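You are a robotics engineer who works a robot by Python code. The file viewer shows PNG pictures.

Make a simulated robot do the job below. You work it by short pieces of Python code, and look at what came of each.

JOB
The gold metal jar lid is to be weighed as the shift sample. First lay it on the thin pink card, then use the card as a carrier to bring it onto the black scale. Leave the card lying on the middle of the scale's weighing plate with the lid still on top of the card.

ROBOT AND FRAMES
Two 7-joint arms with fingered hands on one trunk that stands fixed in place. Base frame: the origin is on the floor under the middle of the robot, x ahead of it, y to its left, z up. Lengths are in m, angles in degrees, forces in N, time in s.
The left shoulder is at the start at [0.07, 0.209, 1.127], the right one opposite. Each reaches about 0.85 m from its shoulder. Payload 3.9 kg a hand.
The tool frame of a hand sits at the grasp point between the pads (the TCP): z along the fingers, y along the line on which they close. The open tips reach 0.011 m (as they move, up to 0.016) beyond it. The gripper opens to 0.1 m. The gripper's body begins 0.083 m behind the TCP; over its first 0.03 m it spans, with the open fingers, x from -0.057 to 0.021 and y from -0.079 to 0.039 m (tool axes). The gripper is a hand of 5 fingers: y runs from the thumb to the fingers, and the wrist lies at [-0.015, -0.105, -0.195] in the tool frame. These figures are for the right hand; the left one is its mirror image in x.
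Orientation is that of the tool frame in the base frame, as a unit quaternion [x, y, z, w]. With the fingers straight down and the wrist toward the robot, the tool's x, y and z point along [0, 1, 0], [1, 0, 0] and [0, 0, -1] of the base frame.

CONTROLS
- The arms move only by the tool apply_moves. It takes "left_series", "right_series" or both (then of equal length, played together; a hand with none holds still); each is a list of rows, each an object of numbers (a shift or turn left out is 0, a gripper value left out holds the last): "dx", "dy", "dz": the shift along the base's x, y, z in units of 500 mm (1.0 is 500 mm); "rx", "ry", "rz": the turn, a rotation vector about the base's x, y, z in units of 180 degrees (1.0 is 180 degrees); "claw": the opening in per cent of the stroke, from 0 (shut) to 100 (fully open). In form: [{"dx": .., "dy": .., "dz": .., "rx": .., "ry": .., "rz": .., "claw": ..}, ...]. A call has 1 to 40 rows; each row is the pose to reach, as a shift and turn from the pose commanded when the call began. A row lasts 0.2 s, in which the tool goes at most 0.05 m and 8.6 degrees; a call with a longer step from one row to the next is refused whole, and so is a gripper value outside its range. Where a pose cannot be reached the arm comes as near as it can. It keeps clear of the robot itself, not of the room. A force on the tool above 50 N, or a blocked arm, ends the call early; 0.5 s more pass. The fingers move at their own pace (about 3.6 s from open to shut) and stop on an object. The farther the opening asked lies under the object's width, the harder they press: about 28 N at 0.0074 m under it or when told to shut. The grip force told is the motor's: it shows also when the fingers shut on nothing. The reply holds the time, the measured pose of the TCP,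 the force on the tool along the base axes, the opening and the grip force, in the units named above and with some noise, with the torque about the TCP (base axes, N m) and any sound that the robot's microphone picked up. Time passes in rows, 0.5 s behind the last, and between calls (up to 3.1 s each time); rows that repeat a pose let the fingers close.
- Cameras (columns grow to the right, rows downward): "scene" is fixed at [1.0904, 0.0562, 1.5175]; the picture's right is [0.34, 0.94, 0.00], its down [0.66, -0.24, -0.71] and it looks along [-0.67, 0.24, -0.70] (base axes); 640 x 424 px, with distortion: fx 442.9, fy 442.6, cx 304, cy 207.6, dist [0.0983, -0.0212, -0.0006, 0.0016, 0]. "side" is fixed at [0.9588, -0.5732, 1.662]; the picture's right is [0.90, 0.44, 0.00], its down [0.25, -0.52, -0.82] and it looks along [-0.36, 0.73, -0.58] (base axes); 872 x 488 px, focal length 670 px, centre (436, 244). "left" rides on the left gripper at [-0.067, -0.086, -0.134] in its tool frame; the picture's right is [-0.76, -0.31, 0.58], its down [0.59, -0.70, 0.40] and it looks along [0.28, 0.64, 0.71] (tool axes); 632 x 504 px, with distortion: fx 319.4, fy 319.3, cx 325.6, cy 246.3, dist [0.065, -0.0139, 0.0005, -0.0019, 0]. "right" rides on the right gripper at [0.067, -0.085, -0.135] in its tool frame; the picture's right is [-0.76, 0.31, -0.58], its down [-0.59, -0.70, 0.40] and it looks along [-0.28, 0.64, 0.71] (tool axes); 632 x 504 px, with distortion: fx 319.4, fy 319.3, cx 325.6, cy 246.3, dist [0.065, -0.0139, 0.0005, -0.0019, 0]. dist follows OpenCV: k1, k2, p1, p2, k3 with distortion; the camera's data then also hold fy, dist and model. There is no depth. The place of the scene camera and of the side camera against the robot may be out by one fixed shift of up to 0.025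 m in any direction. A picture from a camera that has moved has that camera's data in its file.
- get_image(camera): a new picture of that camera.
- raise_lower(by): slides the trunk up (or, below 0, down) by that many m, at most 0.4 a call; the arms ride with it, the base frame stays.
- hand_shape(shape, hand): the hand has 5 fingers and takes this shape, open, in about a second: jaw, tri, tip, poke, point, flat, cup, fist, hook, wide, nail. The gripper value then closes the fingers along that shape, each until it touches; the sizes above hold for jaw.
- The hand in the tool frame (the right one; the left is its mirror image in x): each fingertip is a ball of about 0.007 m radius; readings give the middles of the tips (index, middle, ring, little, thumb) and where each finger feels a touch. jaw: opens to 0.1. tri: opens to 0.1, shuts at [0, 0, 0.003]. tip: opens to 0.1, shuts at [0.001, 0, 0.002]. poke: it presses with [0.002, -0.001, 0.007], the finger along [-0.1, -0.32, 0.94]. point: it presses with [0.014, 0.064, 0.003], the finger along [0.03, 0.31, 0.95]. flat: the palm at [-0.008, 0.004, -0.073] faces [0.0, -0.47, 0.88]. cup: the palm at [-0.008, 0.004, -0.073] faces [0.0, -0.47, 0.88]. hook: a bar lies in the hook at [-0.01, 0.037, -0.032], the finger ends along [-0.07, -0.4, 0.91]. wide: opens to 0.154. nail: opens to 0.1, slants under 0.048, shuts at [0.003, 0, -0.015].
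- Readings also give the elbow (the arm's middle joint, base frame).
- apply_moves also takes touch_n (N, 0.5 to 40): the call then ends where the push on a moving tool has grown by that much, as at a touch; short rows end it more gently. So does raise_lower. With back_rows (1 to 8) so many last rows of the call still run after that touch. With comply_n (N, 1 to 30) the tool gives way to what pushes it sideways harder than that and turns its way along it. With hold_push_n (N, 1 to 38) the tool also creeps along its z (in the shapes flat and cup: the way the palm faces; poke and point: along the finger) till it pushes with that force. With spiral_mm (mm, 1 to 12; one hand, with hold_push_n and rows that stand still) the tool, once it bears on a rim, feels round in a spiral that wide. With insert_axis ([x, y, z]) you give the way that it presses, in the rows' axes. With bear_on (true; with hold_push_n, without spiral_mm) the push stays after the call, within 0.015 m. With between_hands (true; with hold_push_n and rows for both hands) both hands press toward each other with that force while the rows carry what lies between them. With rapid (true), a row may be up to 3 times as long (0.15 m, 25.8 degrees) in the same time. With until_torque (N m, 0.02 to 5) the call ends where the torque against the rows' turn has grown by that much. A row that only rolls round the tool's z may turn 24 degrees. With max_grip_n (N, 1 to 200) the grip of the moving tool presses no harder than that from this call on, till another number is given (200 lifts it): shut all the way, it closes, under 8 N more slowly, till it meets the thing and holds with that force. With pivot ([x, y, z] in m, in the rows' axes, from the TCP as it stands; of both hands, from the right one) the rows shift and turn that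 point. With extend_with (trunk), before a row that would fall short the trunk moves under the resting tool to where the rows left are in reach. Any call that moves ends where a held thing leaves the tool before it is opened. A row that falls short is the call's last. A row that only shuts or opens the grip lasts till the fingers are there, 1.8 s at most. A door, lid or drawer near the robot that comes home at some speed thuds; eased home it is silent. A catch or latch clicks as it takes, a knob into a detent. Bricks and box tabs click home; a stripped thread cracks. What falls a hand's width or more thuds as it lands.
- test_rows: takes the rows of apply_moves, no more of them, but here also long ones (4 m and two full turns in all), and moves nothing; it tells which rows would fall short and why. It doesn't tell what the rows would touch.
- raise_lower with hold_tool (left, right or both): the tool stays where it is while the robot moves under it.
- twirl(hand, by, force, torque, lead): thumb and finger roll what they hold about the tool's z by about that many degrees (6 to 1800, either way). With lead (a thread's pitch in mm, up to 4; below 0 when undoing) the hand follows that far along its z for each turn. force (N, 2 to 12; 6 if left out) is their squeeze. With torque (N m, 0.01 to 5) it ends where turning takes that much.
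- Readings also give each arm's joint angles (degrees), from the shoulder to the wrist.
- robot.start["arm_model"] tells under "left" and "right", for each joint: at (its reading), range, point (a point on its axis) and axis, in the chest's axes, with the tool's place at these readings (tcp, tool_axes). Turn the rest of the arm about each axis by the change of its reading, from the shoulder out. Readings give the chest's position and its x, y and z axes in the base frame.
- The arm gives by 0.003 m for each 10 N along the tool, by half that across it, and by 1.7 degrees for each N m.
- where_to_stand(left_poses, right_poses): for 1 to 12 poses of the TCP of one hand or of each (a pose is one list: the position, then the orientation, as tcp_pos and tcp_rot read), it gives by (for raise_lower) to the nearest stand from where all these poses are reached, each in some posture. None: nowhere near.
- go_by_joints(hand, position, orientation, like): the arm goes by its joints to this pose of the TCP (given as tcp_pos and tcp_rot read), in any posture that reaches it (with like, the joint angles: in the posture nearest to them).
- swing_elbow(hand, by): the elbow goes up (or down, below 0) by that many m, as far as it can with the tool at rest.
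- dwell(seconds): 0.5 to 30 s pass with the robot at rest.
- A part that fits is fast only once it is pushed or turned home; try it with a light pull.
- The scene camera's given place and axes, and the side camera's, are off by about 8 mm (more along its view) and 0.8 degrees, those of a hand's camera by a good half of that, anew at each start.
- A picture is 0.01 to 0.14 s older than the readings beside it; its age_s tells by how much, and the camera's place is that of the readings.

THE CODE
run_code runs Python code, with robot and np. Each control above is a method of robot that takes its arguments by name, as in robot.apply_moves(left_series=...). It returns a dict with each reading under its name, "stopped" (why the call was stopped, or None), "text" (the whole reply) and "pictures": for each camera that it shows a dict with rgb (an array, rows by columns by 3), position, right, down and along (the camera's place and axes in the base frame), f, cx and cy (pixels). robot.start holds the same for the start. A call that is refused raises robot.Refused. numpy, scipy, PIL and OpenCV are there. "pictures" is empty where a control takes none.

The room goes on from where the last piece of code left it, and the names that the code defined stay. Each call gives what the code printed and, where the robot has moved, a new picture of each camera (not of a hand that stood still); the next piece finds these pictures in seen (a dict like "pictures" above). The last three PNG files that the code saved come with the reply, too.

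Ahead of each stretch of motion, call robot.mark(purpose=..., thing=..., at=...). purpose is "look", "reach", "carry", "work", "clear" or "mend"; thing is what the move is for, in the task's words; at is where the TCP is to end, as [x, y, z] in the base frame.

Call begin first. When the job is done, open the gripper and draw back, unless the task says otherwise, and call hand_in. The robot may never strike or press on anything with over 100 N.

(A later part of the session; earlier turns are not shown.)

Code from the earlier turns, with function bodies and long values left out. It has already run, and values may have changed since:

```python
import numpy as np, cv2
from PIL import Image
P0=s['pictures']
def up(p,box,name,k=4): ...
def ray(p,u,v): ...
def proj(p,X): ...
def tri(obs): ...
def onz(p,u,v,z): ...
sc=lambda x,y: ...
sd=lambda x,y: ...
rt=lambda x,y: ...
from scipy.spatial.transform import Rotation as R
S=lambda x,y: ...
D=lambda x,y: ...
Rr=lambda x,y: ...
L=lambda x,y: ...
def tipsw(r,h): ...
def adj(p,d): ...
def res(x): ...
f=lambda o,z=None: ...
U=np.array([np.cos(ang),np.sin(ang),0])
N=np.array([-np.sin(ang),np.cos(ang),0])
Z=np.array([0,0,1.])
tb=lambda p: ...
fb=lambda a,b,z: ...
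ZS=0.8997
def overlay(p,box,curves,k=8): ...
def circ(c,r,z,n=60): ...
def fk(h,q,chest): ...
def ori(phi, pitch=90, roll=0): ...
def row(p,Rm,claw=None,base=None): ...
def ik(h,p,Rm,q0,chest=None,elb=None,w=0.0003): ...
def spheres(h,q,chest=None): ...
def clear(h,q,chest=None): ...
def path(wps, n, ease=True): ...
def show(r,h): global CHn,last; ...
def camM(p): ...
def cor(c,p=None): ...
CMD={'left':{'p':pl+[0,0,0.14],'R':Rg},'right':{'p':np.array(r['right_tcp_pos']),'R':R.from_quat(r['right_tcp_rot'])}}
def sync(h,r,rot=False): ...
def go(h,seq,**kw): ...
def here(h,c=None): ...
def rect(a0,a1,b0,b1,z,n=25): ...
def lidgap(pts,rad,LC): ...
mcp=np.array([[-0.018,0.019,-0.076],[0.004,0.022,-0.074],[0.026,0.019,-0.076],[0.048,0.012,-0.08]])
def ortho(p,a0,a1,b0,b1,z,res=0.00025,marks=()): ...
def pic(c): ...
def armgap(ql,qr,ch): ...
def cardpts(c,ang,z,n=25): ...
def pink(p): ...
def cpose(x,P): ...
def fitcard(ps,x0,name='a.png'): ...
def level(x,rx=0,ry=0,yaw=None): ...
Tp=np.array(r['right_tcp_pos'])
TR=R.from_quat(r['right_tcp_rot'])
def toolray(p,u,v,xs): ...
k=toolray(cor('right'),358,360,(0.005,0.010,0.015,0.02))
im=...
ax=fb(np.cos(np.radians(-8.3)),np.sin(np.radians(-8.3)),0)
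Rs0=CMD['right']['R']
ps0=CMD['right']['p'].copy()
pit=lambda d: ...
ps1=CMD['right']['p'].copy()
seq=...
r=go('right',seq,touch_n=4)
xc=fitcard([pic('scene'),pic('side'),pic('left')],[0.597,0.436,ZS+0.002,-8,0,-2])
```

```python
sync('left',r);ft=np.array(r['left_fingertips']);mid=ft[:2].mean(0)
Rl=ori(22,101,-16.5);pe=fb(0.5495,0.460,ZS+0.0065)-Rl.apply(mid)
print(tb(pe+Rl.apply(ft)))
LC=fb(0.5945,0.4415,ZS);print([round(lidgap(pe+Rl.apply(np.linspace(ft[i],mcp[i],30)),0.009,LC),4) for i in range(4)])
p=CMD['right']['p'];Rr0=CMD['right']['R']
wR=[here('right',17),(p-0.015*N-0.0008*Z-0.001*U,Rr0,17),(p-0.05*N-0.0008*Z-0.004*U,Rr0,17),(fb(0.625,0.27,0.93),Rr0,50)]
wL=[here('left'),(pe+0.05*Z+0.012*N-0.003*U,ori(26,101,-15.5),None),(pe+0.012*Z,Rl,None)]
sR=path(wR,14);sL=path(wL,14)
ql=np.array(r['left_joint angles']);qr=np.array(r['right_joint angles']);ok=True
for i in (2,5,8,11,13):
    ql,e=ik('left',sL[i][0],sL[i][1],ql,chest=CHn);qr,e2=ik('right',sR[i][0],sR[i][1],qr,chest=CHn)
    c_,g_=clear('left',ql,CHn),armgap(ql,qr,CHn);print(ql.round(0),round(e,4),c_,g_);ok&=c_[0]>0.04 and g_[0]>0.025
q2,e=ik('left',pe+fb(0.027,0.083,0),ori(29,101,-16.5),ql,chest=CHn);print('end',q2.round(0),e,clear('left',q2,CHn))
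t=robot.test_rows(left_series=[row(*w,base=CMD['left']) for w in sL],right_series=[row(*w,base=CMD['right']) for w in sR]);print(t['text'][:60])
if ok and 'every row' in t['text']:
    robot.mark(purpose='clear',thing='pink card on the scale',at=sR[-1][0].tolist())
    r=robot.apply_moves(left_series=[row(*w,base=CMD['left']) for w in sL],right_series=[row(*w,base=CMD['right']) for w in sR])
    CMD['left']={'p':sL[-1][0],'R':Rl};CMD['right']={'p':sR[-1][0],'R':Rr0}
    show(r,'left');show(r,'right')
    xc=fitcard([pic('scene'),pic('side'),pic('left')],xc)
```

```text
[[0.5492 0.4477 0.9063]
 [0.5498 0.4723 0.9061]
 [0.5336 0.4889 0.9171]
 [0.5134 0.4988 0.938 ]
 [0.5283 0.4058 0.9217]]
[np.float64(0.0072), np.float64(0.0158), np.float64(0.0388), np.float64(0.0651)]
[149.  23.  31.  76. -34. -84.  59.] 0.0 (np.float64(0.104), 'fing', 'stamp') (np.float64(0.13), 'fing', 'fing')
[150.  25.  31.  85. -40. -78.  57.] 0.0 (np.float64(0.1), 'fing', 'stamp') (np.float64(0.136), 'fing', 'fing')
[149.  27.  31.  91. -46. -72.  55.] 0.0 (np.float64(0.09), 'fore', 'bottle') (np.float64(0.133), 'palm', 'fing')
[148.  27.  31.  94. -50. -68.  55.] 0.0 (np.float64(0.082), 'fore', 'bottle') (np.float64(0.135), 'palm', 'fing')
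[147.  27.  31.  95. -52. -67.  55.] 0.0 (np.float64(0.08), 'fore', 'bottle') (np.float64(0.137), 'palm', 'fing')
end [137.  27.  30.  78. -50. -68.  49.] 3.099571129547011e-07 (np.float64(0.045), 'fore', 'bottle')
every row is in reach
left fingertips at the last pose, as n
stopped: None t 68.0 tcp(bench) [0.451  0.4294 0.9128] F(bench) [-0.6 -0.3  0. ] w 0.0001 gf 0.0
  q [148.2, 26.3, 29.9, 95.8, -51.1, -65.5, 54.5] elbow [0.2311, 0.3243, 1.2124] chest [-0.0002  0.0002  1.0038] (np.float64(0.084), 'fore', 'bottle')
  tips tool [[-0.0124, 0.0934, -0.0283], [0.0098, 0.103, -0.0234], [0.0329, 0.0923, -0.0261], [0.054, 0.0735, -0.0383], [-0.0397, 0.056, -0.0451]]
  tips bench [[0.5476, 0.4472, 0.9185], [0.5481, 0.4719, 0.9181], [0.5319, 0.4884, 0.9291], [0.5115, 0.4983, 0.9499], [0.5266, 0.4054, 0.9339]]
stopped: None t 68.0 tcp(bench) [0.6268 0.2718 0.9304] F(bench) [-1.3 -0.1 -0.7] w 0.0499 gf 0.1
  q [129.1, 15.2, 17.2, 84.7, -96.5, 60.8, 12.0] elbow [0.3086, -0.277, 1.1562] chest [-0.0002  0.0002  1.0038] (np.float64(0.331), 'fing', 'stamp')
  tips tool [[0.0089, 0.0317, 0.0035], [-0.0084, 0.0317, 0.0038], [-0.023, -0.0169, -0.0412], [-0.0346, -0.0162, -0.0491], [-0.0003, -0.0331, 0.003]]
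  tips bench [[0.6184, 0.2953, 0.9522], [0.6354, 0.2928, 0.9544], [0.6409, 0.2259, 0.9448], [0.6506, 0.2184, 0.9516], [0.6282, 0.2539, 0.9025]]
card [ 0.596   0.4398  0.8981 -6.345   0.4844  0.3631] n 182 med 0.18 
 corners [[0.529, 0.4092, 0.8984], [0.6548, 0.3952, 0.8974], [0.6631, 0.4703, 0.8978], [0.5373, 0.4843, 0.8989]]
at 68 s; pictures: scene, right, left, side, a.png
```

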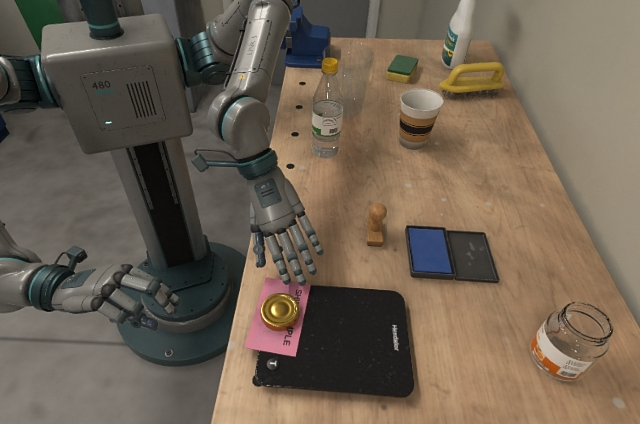

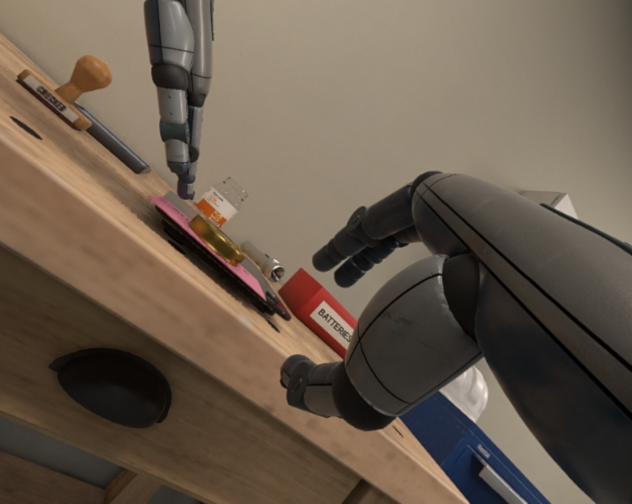

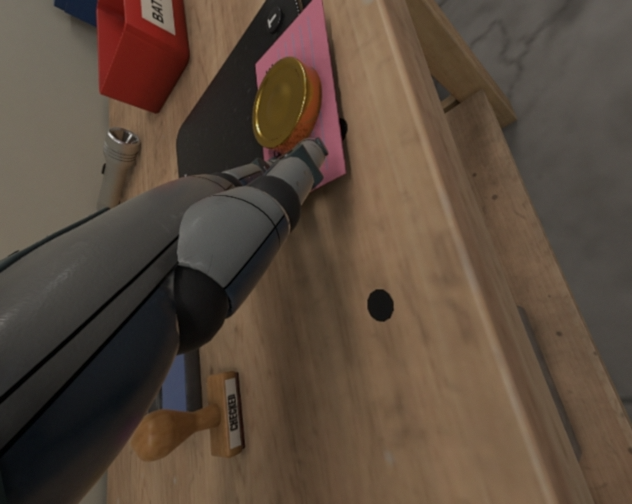

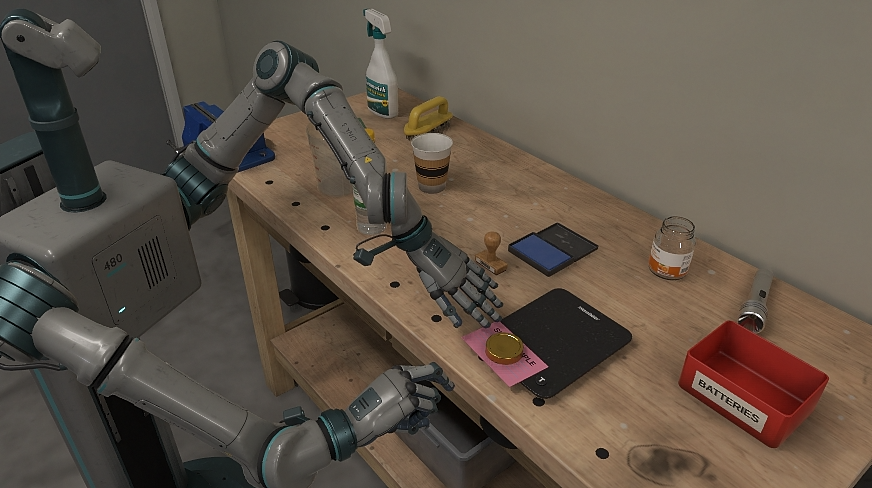

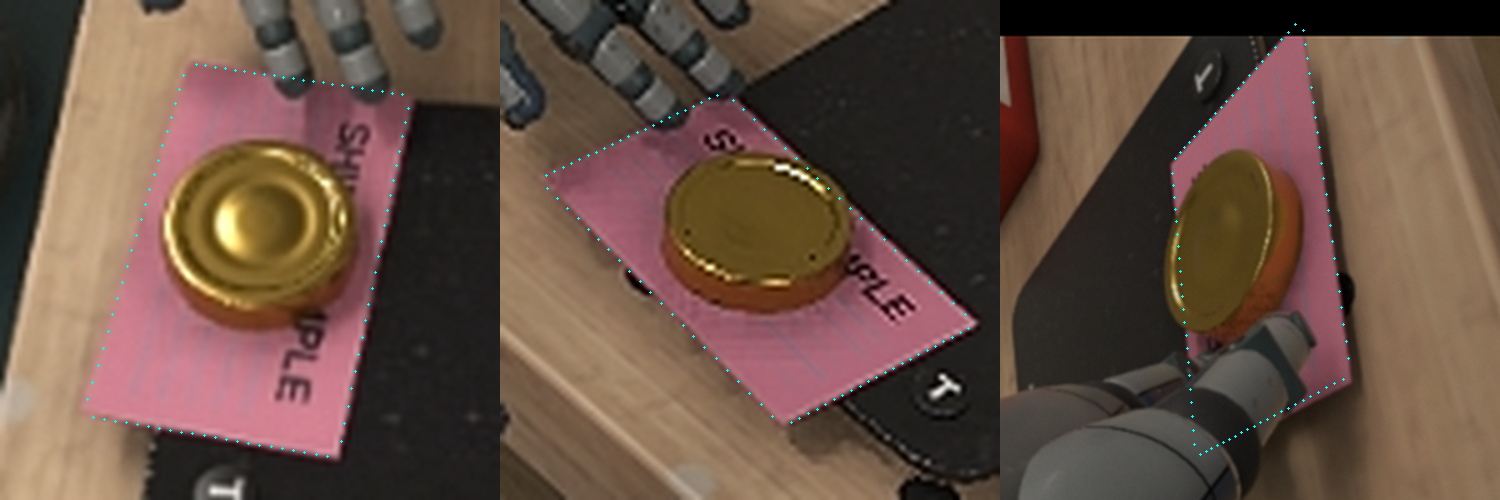

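```python
pe2=pe+0.0015*U
robot.mark(purpose='work',thing='pink card with the lid, to the middle of the weighing plate',at=(pe2+fb(0.027,0.083,0)).tolist())
r=go('left',[(pe2+dz*Z,Rl,None) for dz in (0.009,0.006,0.004,0.0025,0.001,-0.0005,-0.002,-0.0035,-0.005)],touch_n=2.5)
CMD['left']['R']=Rl;p=CMD['left']['p']
r=go('left',[(p,Rl,None)]+path([(p,Rl,None),(p+0.045*N+0.002*U,Rl,None)],9),hold_push_n=3.5,bear_on=True);CMD['left']['R']=Rl
xc=fitcard([pic('scene'),pic('side')],[0.597,0.484,ZS,-7,0,0])
Image.fromarray(ortho(pic('scene'),0.51,0.73,0.39,0.65,ZS,res=0.0003)).save('b.png')
```

```text
stopped: stopped in row 9 (left hand): the force on the tool changed by as much as was asked; the commanded pose now lies on the row's line, as far along as the tool got t 70.6 tcp(bench) [0.4531 0.4305 0.8976] F(bench) [0.6 0.7 1.3] w 0.0001 gf 0.1
  q [146.7, 26.4, 29.8, 96.3, -53.9, -63.8, 55.8] elbow [0.2377, 0.323, 1.2085] chest [-0.0004  0.0001  1.0036] (np.float64(0.077), 'fore', 'bottle')
  tips tool [[-0.0124, 0.0934, -0.0283], [0.0114, 0.1028, -0.0239], [0.0329, 0.0923, -0.0261], [0.054, 0.0735, -0.0383], [-0.0397, 0.056, -0.0451]]
  tips bench [[0.5497, 0.448, 0.904], [0.5497, 0.474, 0.9048], [0.534, 0.4892, 0.9148], [0.5136, 0.499, 0.9356], [0.5286, 0.4061, 0.9189]]
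  err [-0.001   0.0004  0.0016] [ 0.29 -0.55  0.01]
   ['left_touch: [[-0.0133, 0.0946, -0.023], [0.009, 0.1036, -0.0183], -, -, -]', "stopped in row 9 (left hand): the force on the tool changed by as much as was asked; the commanded pose now lies on the row's line, as far along as the tool got"]
stopped: None t 73.2 tcp(bench) [0.4544 0.4745 0.897 ] F(bench) [-0.1 -0.6  5.1] w 0.0931 gf 0.0
  q [145.1, 29.9, 27.9, 92.4, -55.1, -62.1, 49.4] elbow [0.237, 0.3376, 1.1993] chest [-0.0008 -0.0001  1.0037] (np.float64(0.053), 'fore', 'bottle')
  tips tool [[-0.0119, 0.0916, -0.0273], [0.0112, 0.1015, -0.023], [0.0329, 0.0923, -0.0261], [0.054, 0.0735, -0.0383], [-0.0397, 0.056, -0.0451]]
  tips bench [[0.5489, 0.492, 0.9039], [0.5496, 0.5175, 0.9046], [0.5352, 0.5332, 0.9151], [0.5145, 0.543, 0.9356], [0.5296, 0.4501, 0.9191]]
  err [-0.0007 -0.001  -0.0006] [ 0.26 -1.18 -0.05]
   ['left_touch: [[-0.0129, 0.093, -0.022], [0.0092, 0.1018, -0.0175], -, -, -]']
card [ 0.5955  0.48    0.8991 -7.4531  0.5801  0.8029] n 131 med 0.24 
 corners [[0.5279, 0.4508, 0.8992], [0.6534, 0.4343, 0.8979], [0.6632, 0.5093, 0.899], [0.5377, 0.5257, 0.9002]]
at 73 s; pictures: scene, left, side, a.png, b.png
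```

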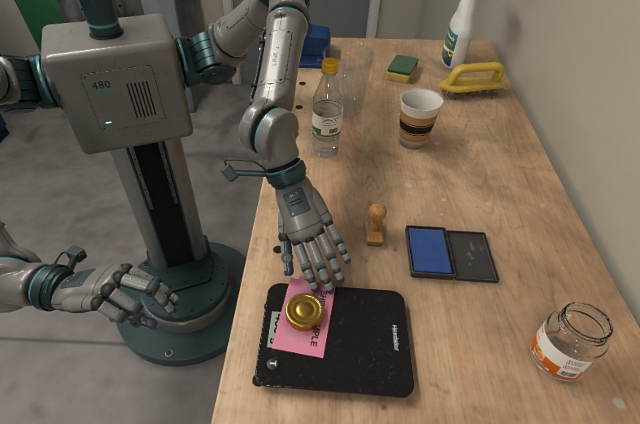

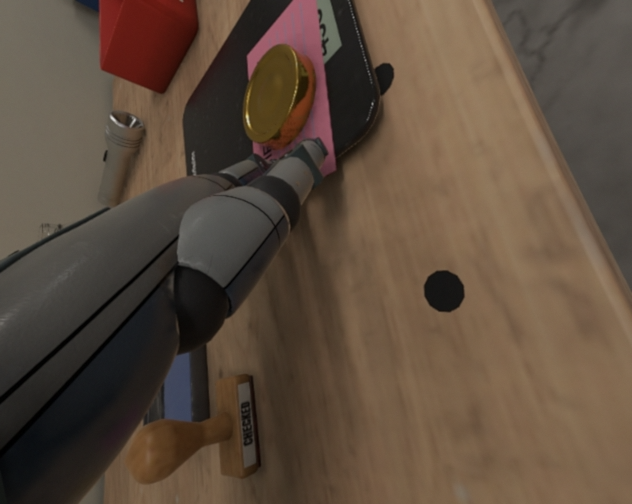

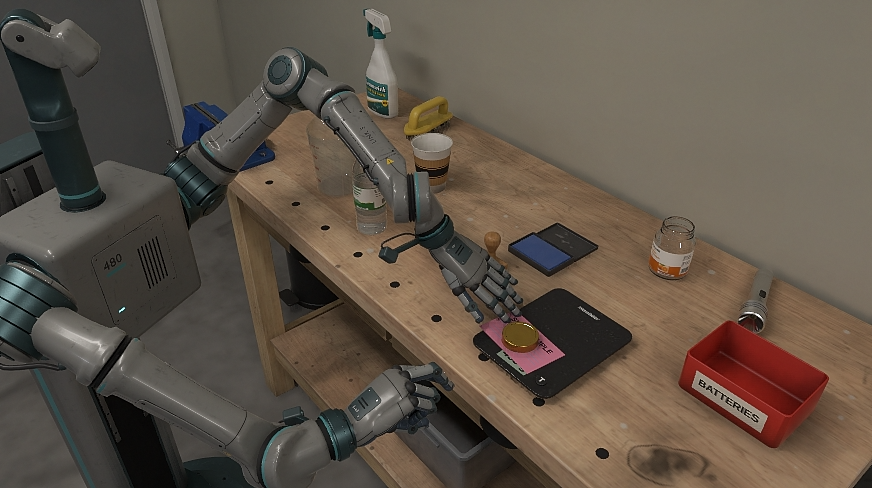

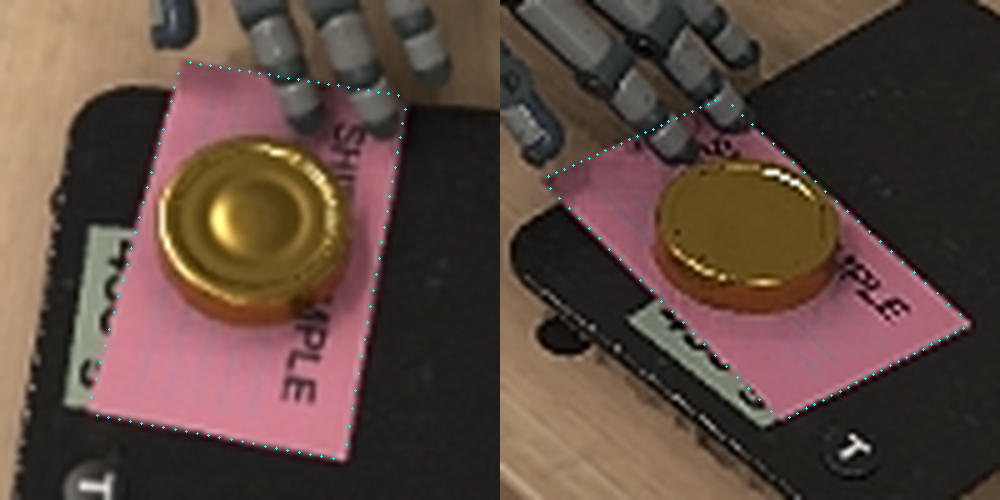

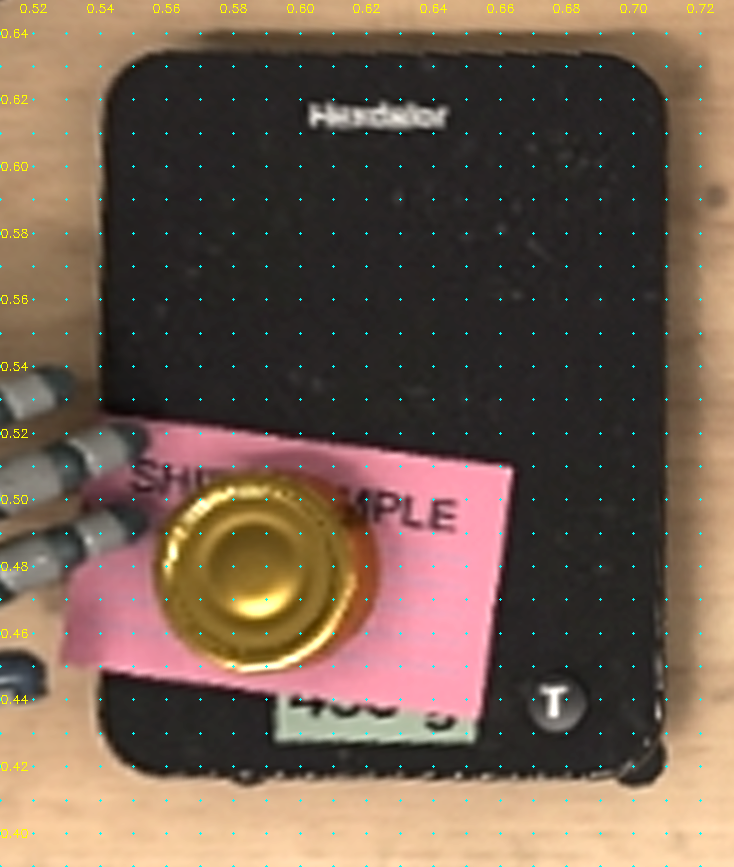

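```python
p=CMD['left']['p'];pv=p+Rl.apply(mid);seq=[]
for t in np.arange(1,12)/11:
    k=0.25*t+0.75*(0.5-0.5*np.cos(np.pi*t));Rk=ori(22+8*k,101,-16.5)
    seq.append((pv+0.0455*k*N+0.028*k**1.5*U-Rk.apply(mid),Rk,None))
r=go('left',seq,hold_push_n=3.5,bear_on=True);Rl2=seq[-1][1];CMD['left']['R']=Rl2
xc=fitcard([pic('scene'),pic('side')],[0.623,0.528,ZS,0,0,0])
Image.fromarray(ortho(pic('scene'),0.51,0.73,0.39,0.65,ZS,res=0.0003)).save('b.png')
```

```text
stopped: None t 75.9 tcp(bench) [0.4818 0.5068 0.8956] F(bench) [-0.9 -0.6  7.8] w 0.0001 gf 0.1
  q [138.6, 24.9, 27.0, 80.2, -51.1, -63.5, 51.4] elbow [0.2639, 0.3194, 1.1854] chest [-0.0021  0.      1.0034] (np.float64(0.054), 'fore', 'bottle')
  tips tool [[-0.011, 0.0935, -0.027], [0.0105, 0.1021, -0.0225], [0.0329, 0.0923, -0.0261], [0.054, 0.0735, -0.0383], [-0.0397, 0.056, -0.0451]]
  tips bench [[0.5741, 0.5385, 0.904], [0.5709, 0.5619, 0.9044], [0.5536, 0.5757, 0.9154], [0.5314, 0.5825, 0.9356], [0.5593, 0.4926, 0.9191]]
  err [-0.0057 -0.     -0.0014] [ 0.79 -2.17 -0.31]
   ['left_touch: [[-0.0124, 0.0923, -0.0228], [0.0085, 0.1031, -0.0185], -, -, -]']
card [ 0.6207  0.5289  0.899  -1.2659  0.8339  1.341 ] n 126 med 0.22 
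 corners [[0.5566, 0.4925, 0.8991], [0.6831, 0.4897, 0.8972], [0.6848, 0.5653, 0.899], [0.5583, 0.5681, 0.9008]]
at 76 s; pictures: scene, left, side, a.png, b.png
```

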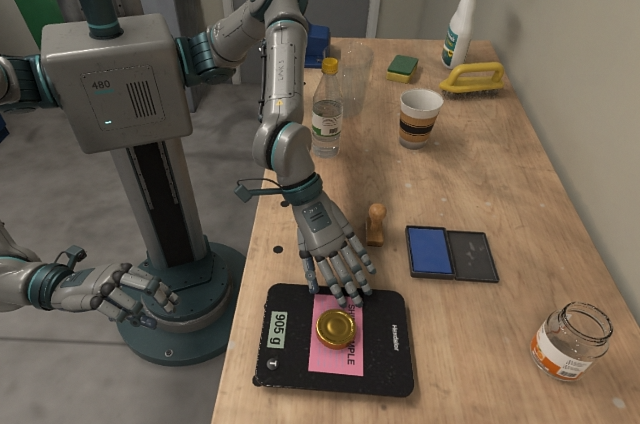

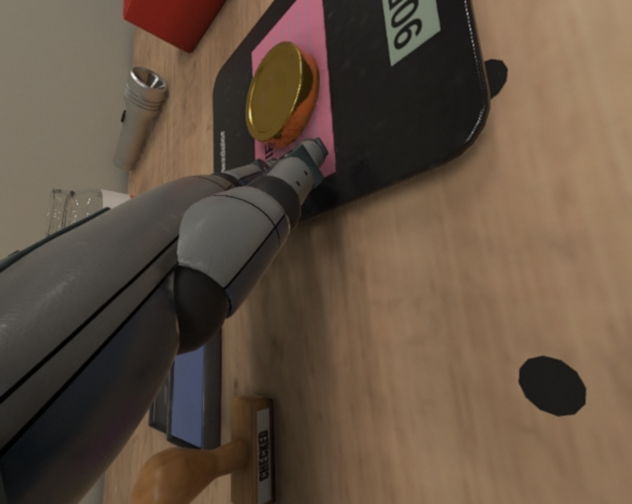

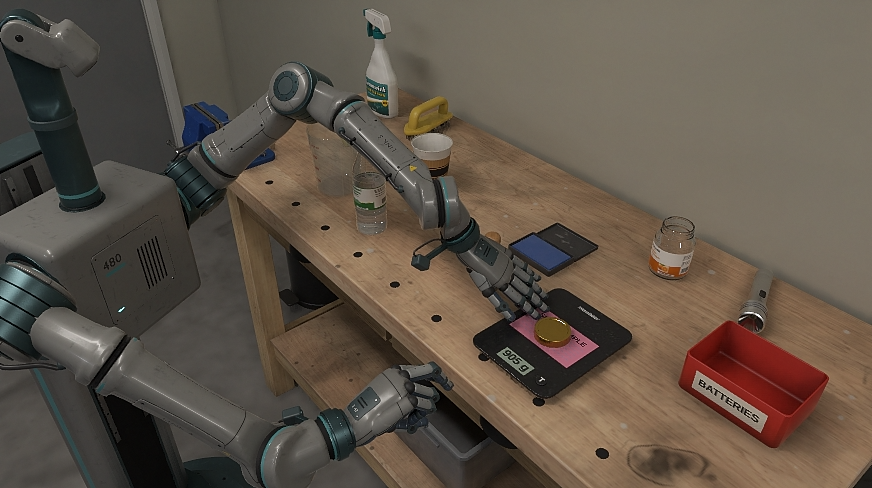

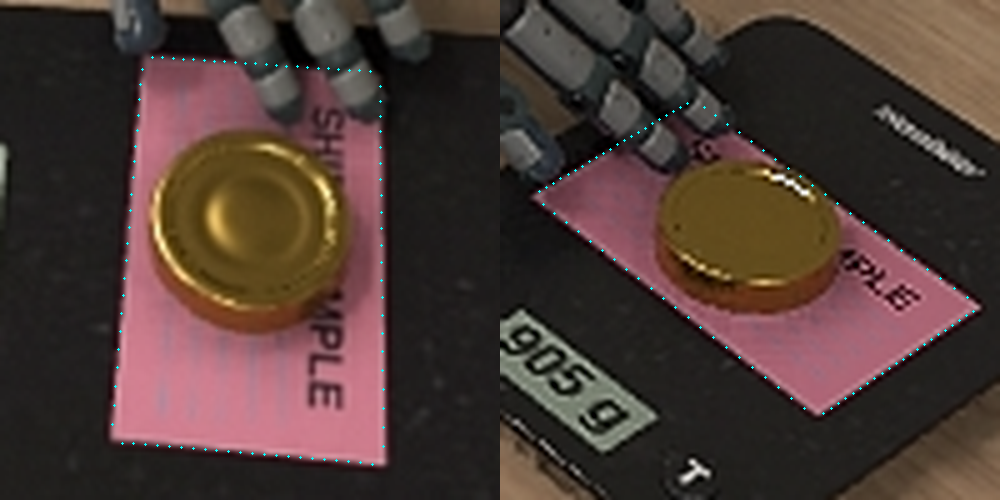

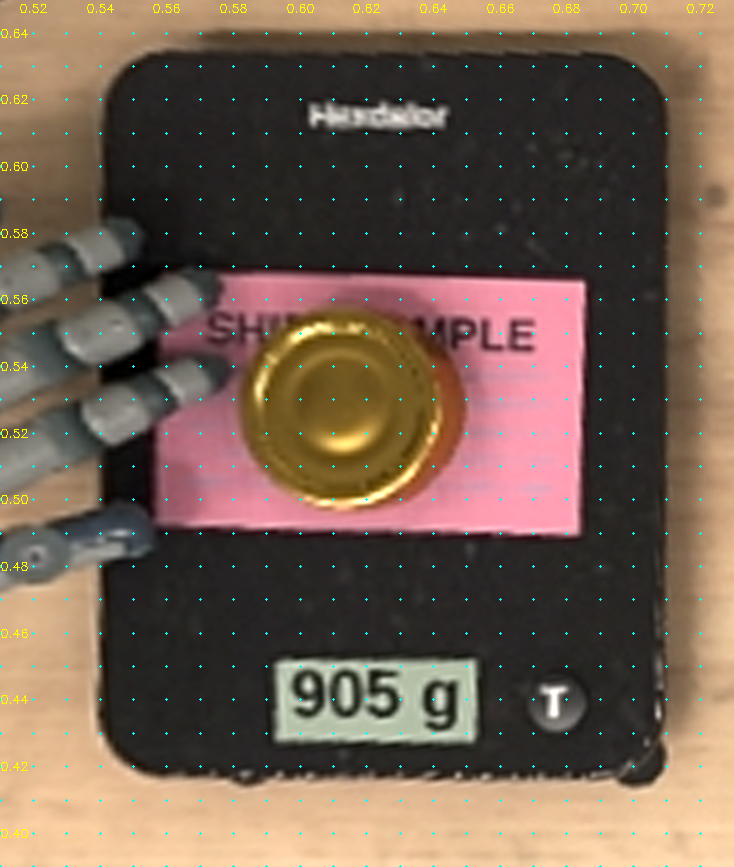

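```python
p=CMD['left']['p'];pz=p+0.13*Z-0.08*N-0.04*U
robot.mark(purpose='clear',thing='pink card on the scale',at=pz.tolist())
sL=[(p+dz*Z,Rl2,None) for dz in(0.003,0.008,0.016)]+path([(p+0.016*Z,Rl2,None),(p+0.05*Z-0.004*N,Rl2,None),(pz,Rl2,None)],7)
sR=[(CMD['right']['p'],CMD['right']['R'],c) for c in np.linspace(55,100,len(sL))]
r=robot.apply_moves(left_series=[row(*w,base=CMD['left']) for w in sL],right_series=[row(*w,base=CMD['right']) for w in sR]);show(r,'left');show(r,'right')
xc=fitcard([pic('scene'),pic('side'),pic('left')],[0.621,0.529,ZS,0,0,0])
sn=pic('scene');Image.fromarray(ortho(sn,0.51,0.73,0.39,0.65,ZS,res=0.0003)).save('b.png')
Image.fromarray(np.hstack([P0['scene']['rgb'][:,200:],sn['rgb'][:,200:]])).resize((1540,742)).save('c.png')
```

```text
stopped: None t 78.3 tcp(bench) [0.4415 0.4271 1.0181] F(bench) [-0.4  0.5  0.1] w 0.0001 gf 0.0
  q [155.8, 21.9, 30.6, 86.2, -34.8, -81.4, 56.2] elbow [0.2034, 0.2991, 1.2424] chest [-0.0004 -0.0009  1.0036] (np.float64(0.131), 'fing', 'stamp')
  tips tool [[-0.0117, 0.0916, -0.0266], [0.0108, 0.1024, -0.0224], [0.0329, 0.0923, -0.0261], [0.054, 0.0735, -0.0383], [-0.0397, 0.056, -0.0451]]
  tips bench [[0.5324, 0.4578, 1.0232], [0.5306, 0.4831, 1.0234], [0.5135, 0.4965, 1.0349], [0.4919, 0.5035, 1.0557], [0.5197, 0.4135, 1.0394]]
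stopped: None t 78.3 tcp(bench) [0.6266 0.2708 0.9301] F(bench) [-0.5 -0.1 -0.3] w 0.0997 gf 0.1
  q [129.1, 15.2, 17.2, 84.7, -96.5, 60.9, 12.0] elbow [0.3059, -0.2785, 1.1566] chest [-0.0004 -0.0009  1.0036] (np.float64(0.332), 'fing', 'stamp')
  tips tool [[0.0092, 0.055, 0.0], [-0.0076, 0.0571, 0.0042], [-0.023, -0.0169, -0.0412], [-0.0346, -0.0162, -0.0491], [0.0001, -0.0579, 0.003]]
  tips bench [[0.6168, 0.3059, 0.9723], [0.6341, 0.3078, 0.9738], [0.6407, 0.2249, 0.9445], [0.6504, 0.2174, 0.9513], [0.628, 0.2378, 0.8825]]
card [ 0.6163  0.529   0.8987 -0.4838  0.1186  1.2692] n 242 med 0.25 
 corners [[0.5527, 0.4917, 0.898], [0.6793, 0.4907, 0.8977], [0.6799, 0.5662, 0.8994], [0.5533, 0.5673, 0.8997]]
at 78 s; pictures: scene, right, left, side, a.png, b.png, c.png
```

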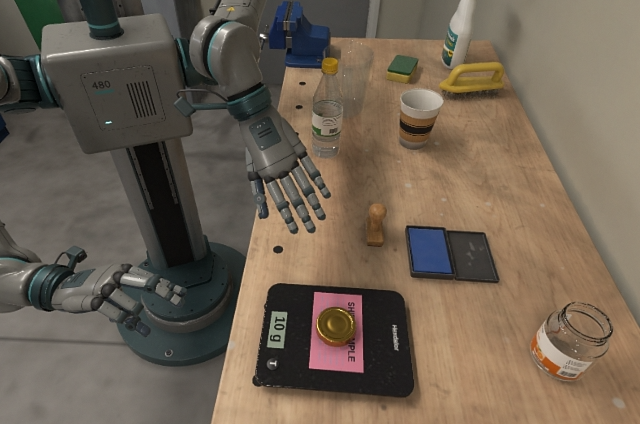

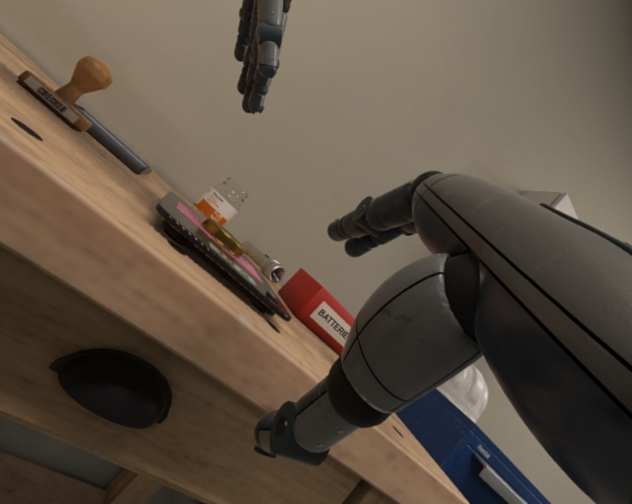

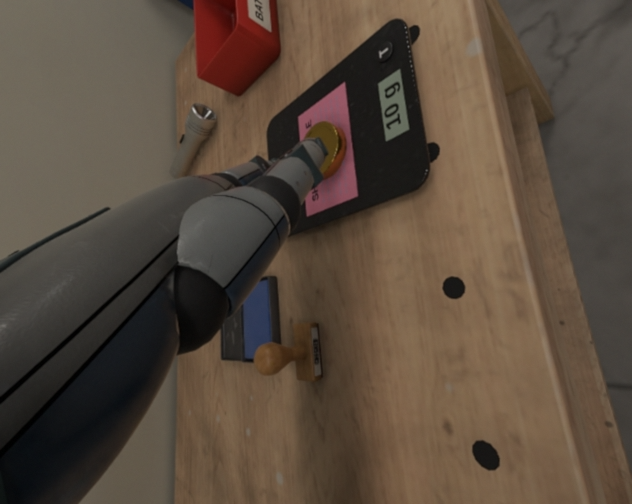

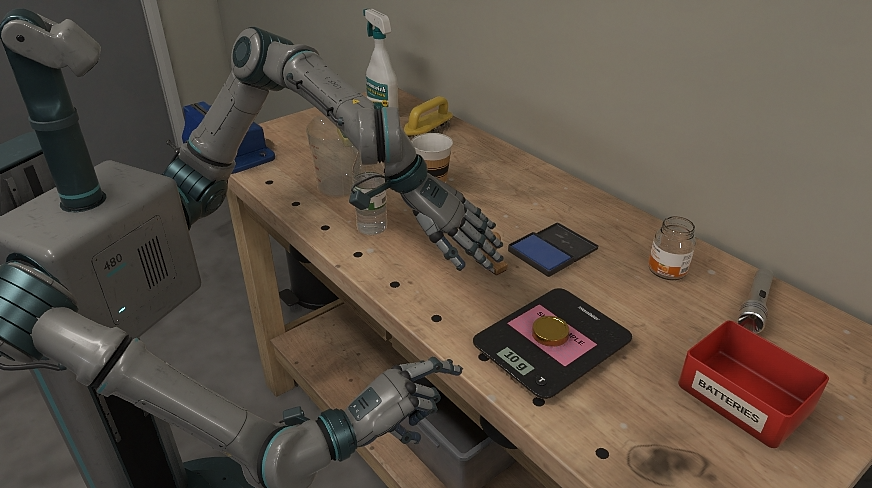

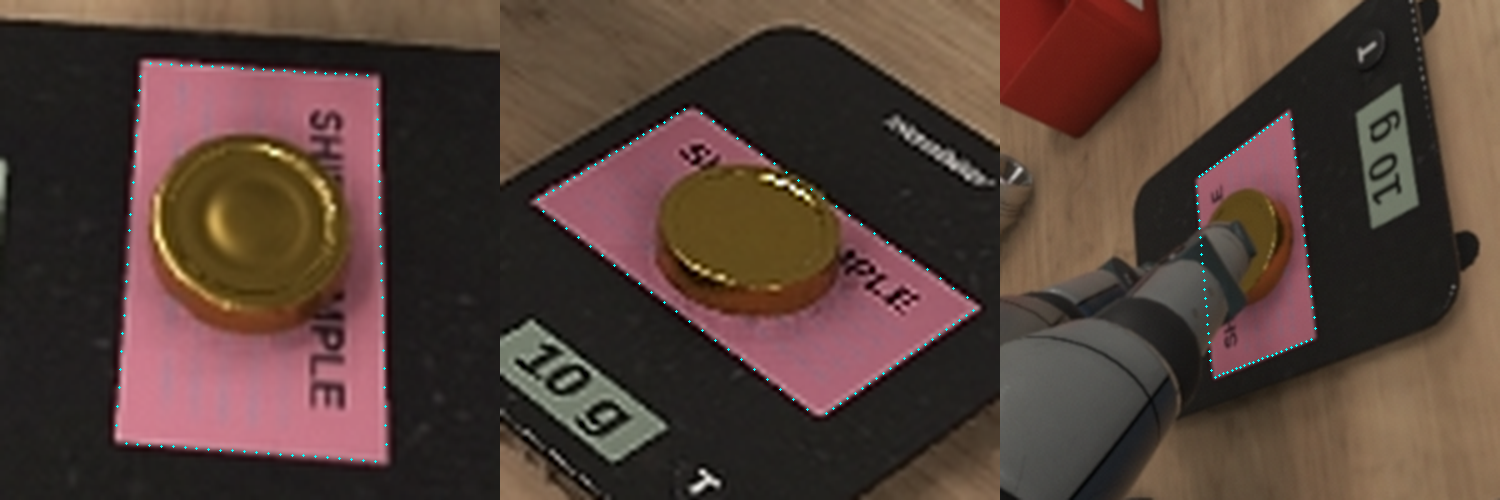

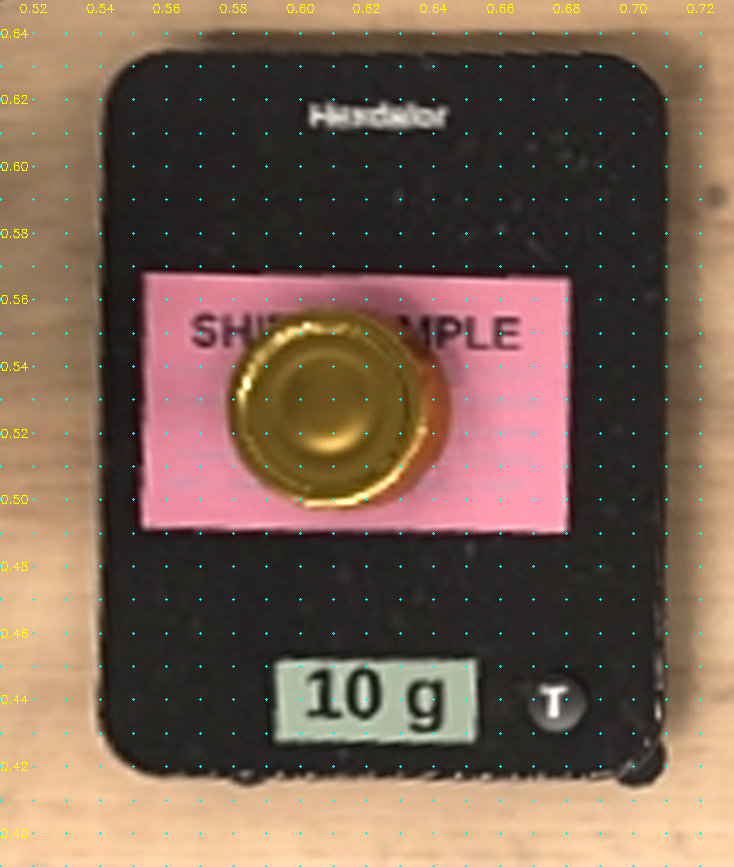

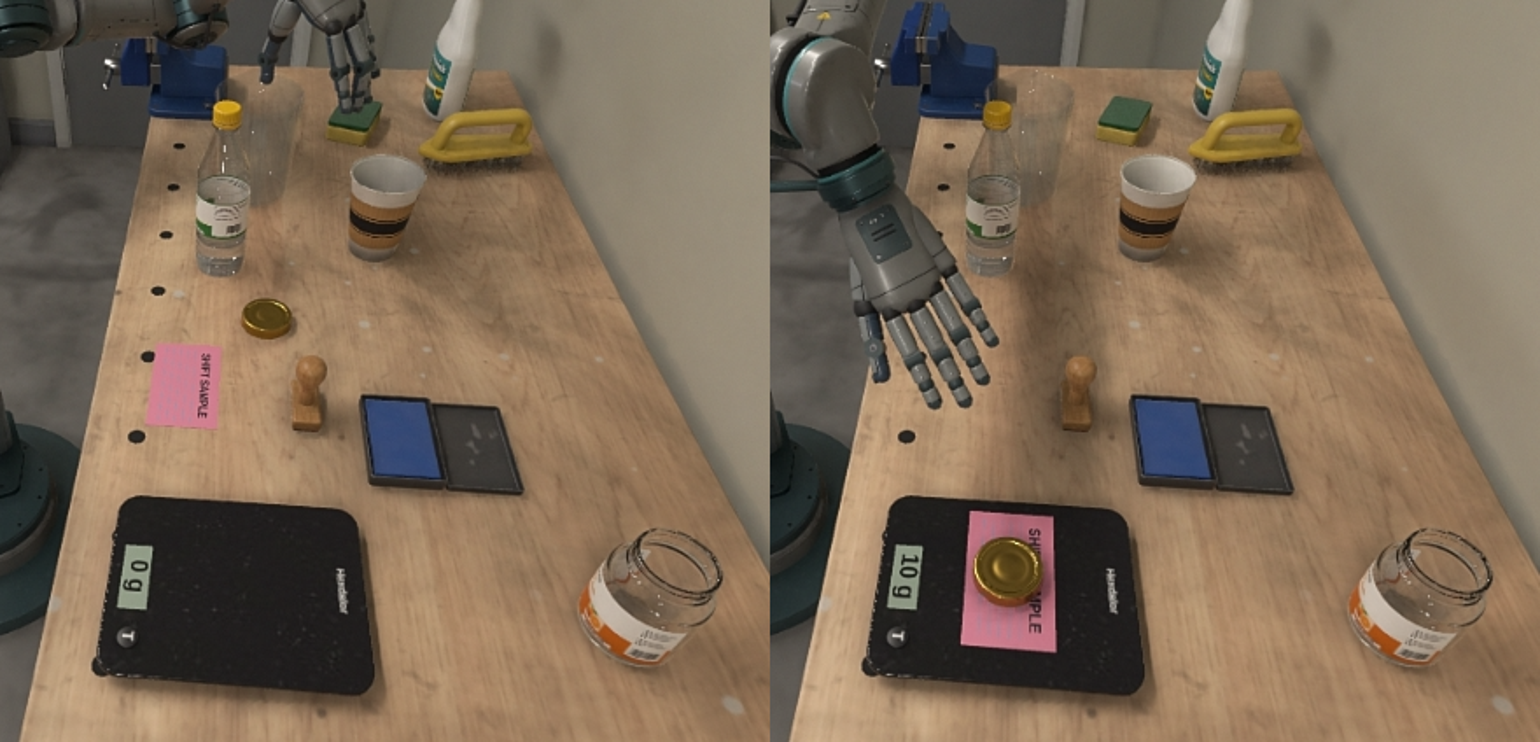

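Request:
hand_in()

```text
Handed in.
```

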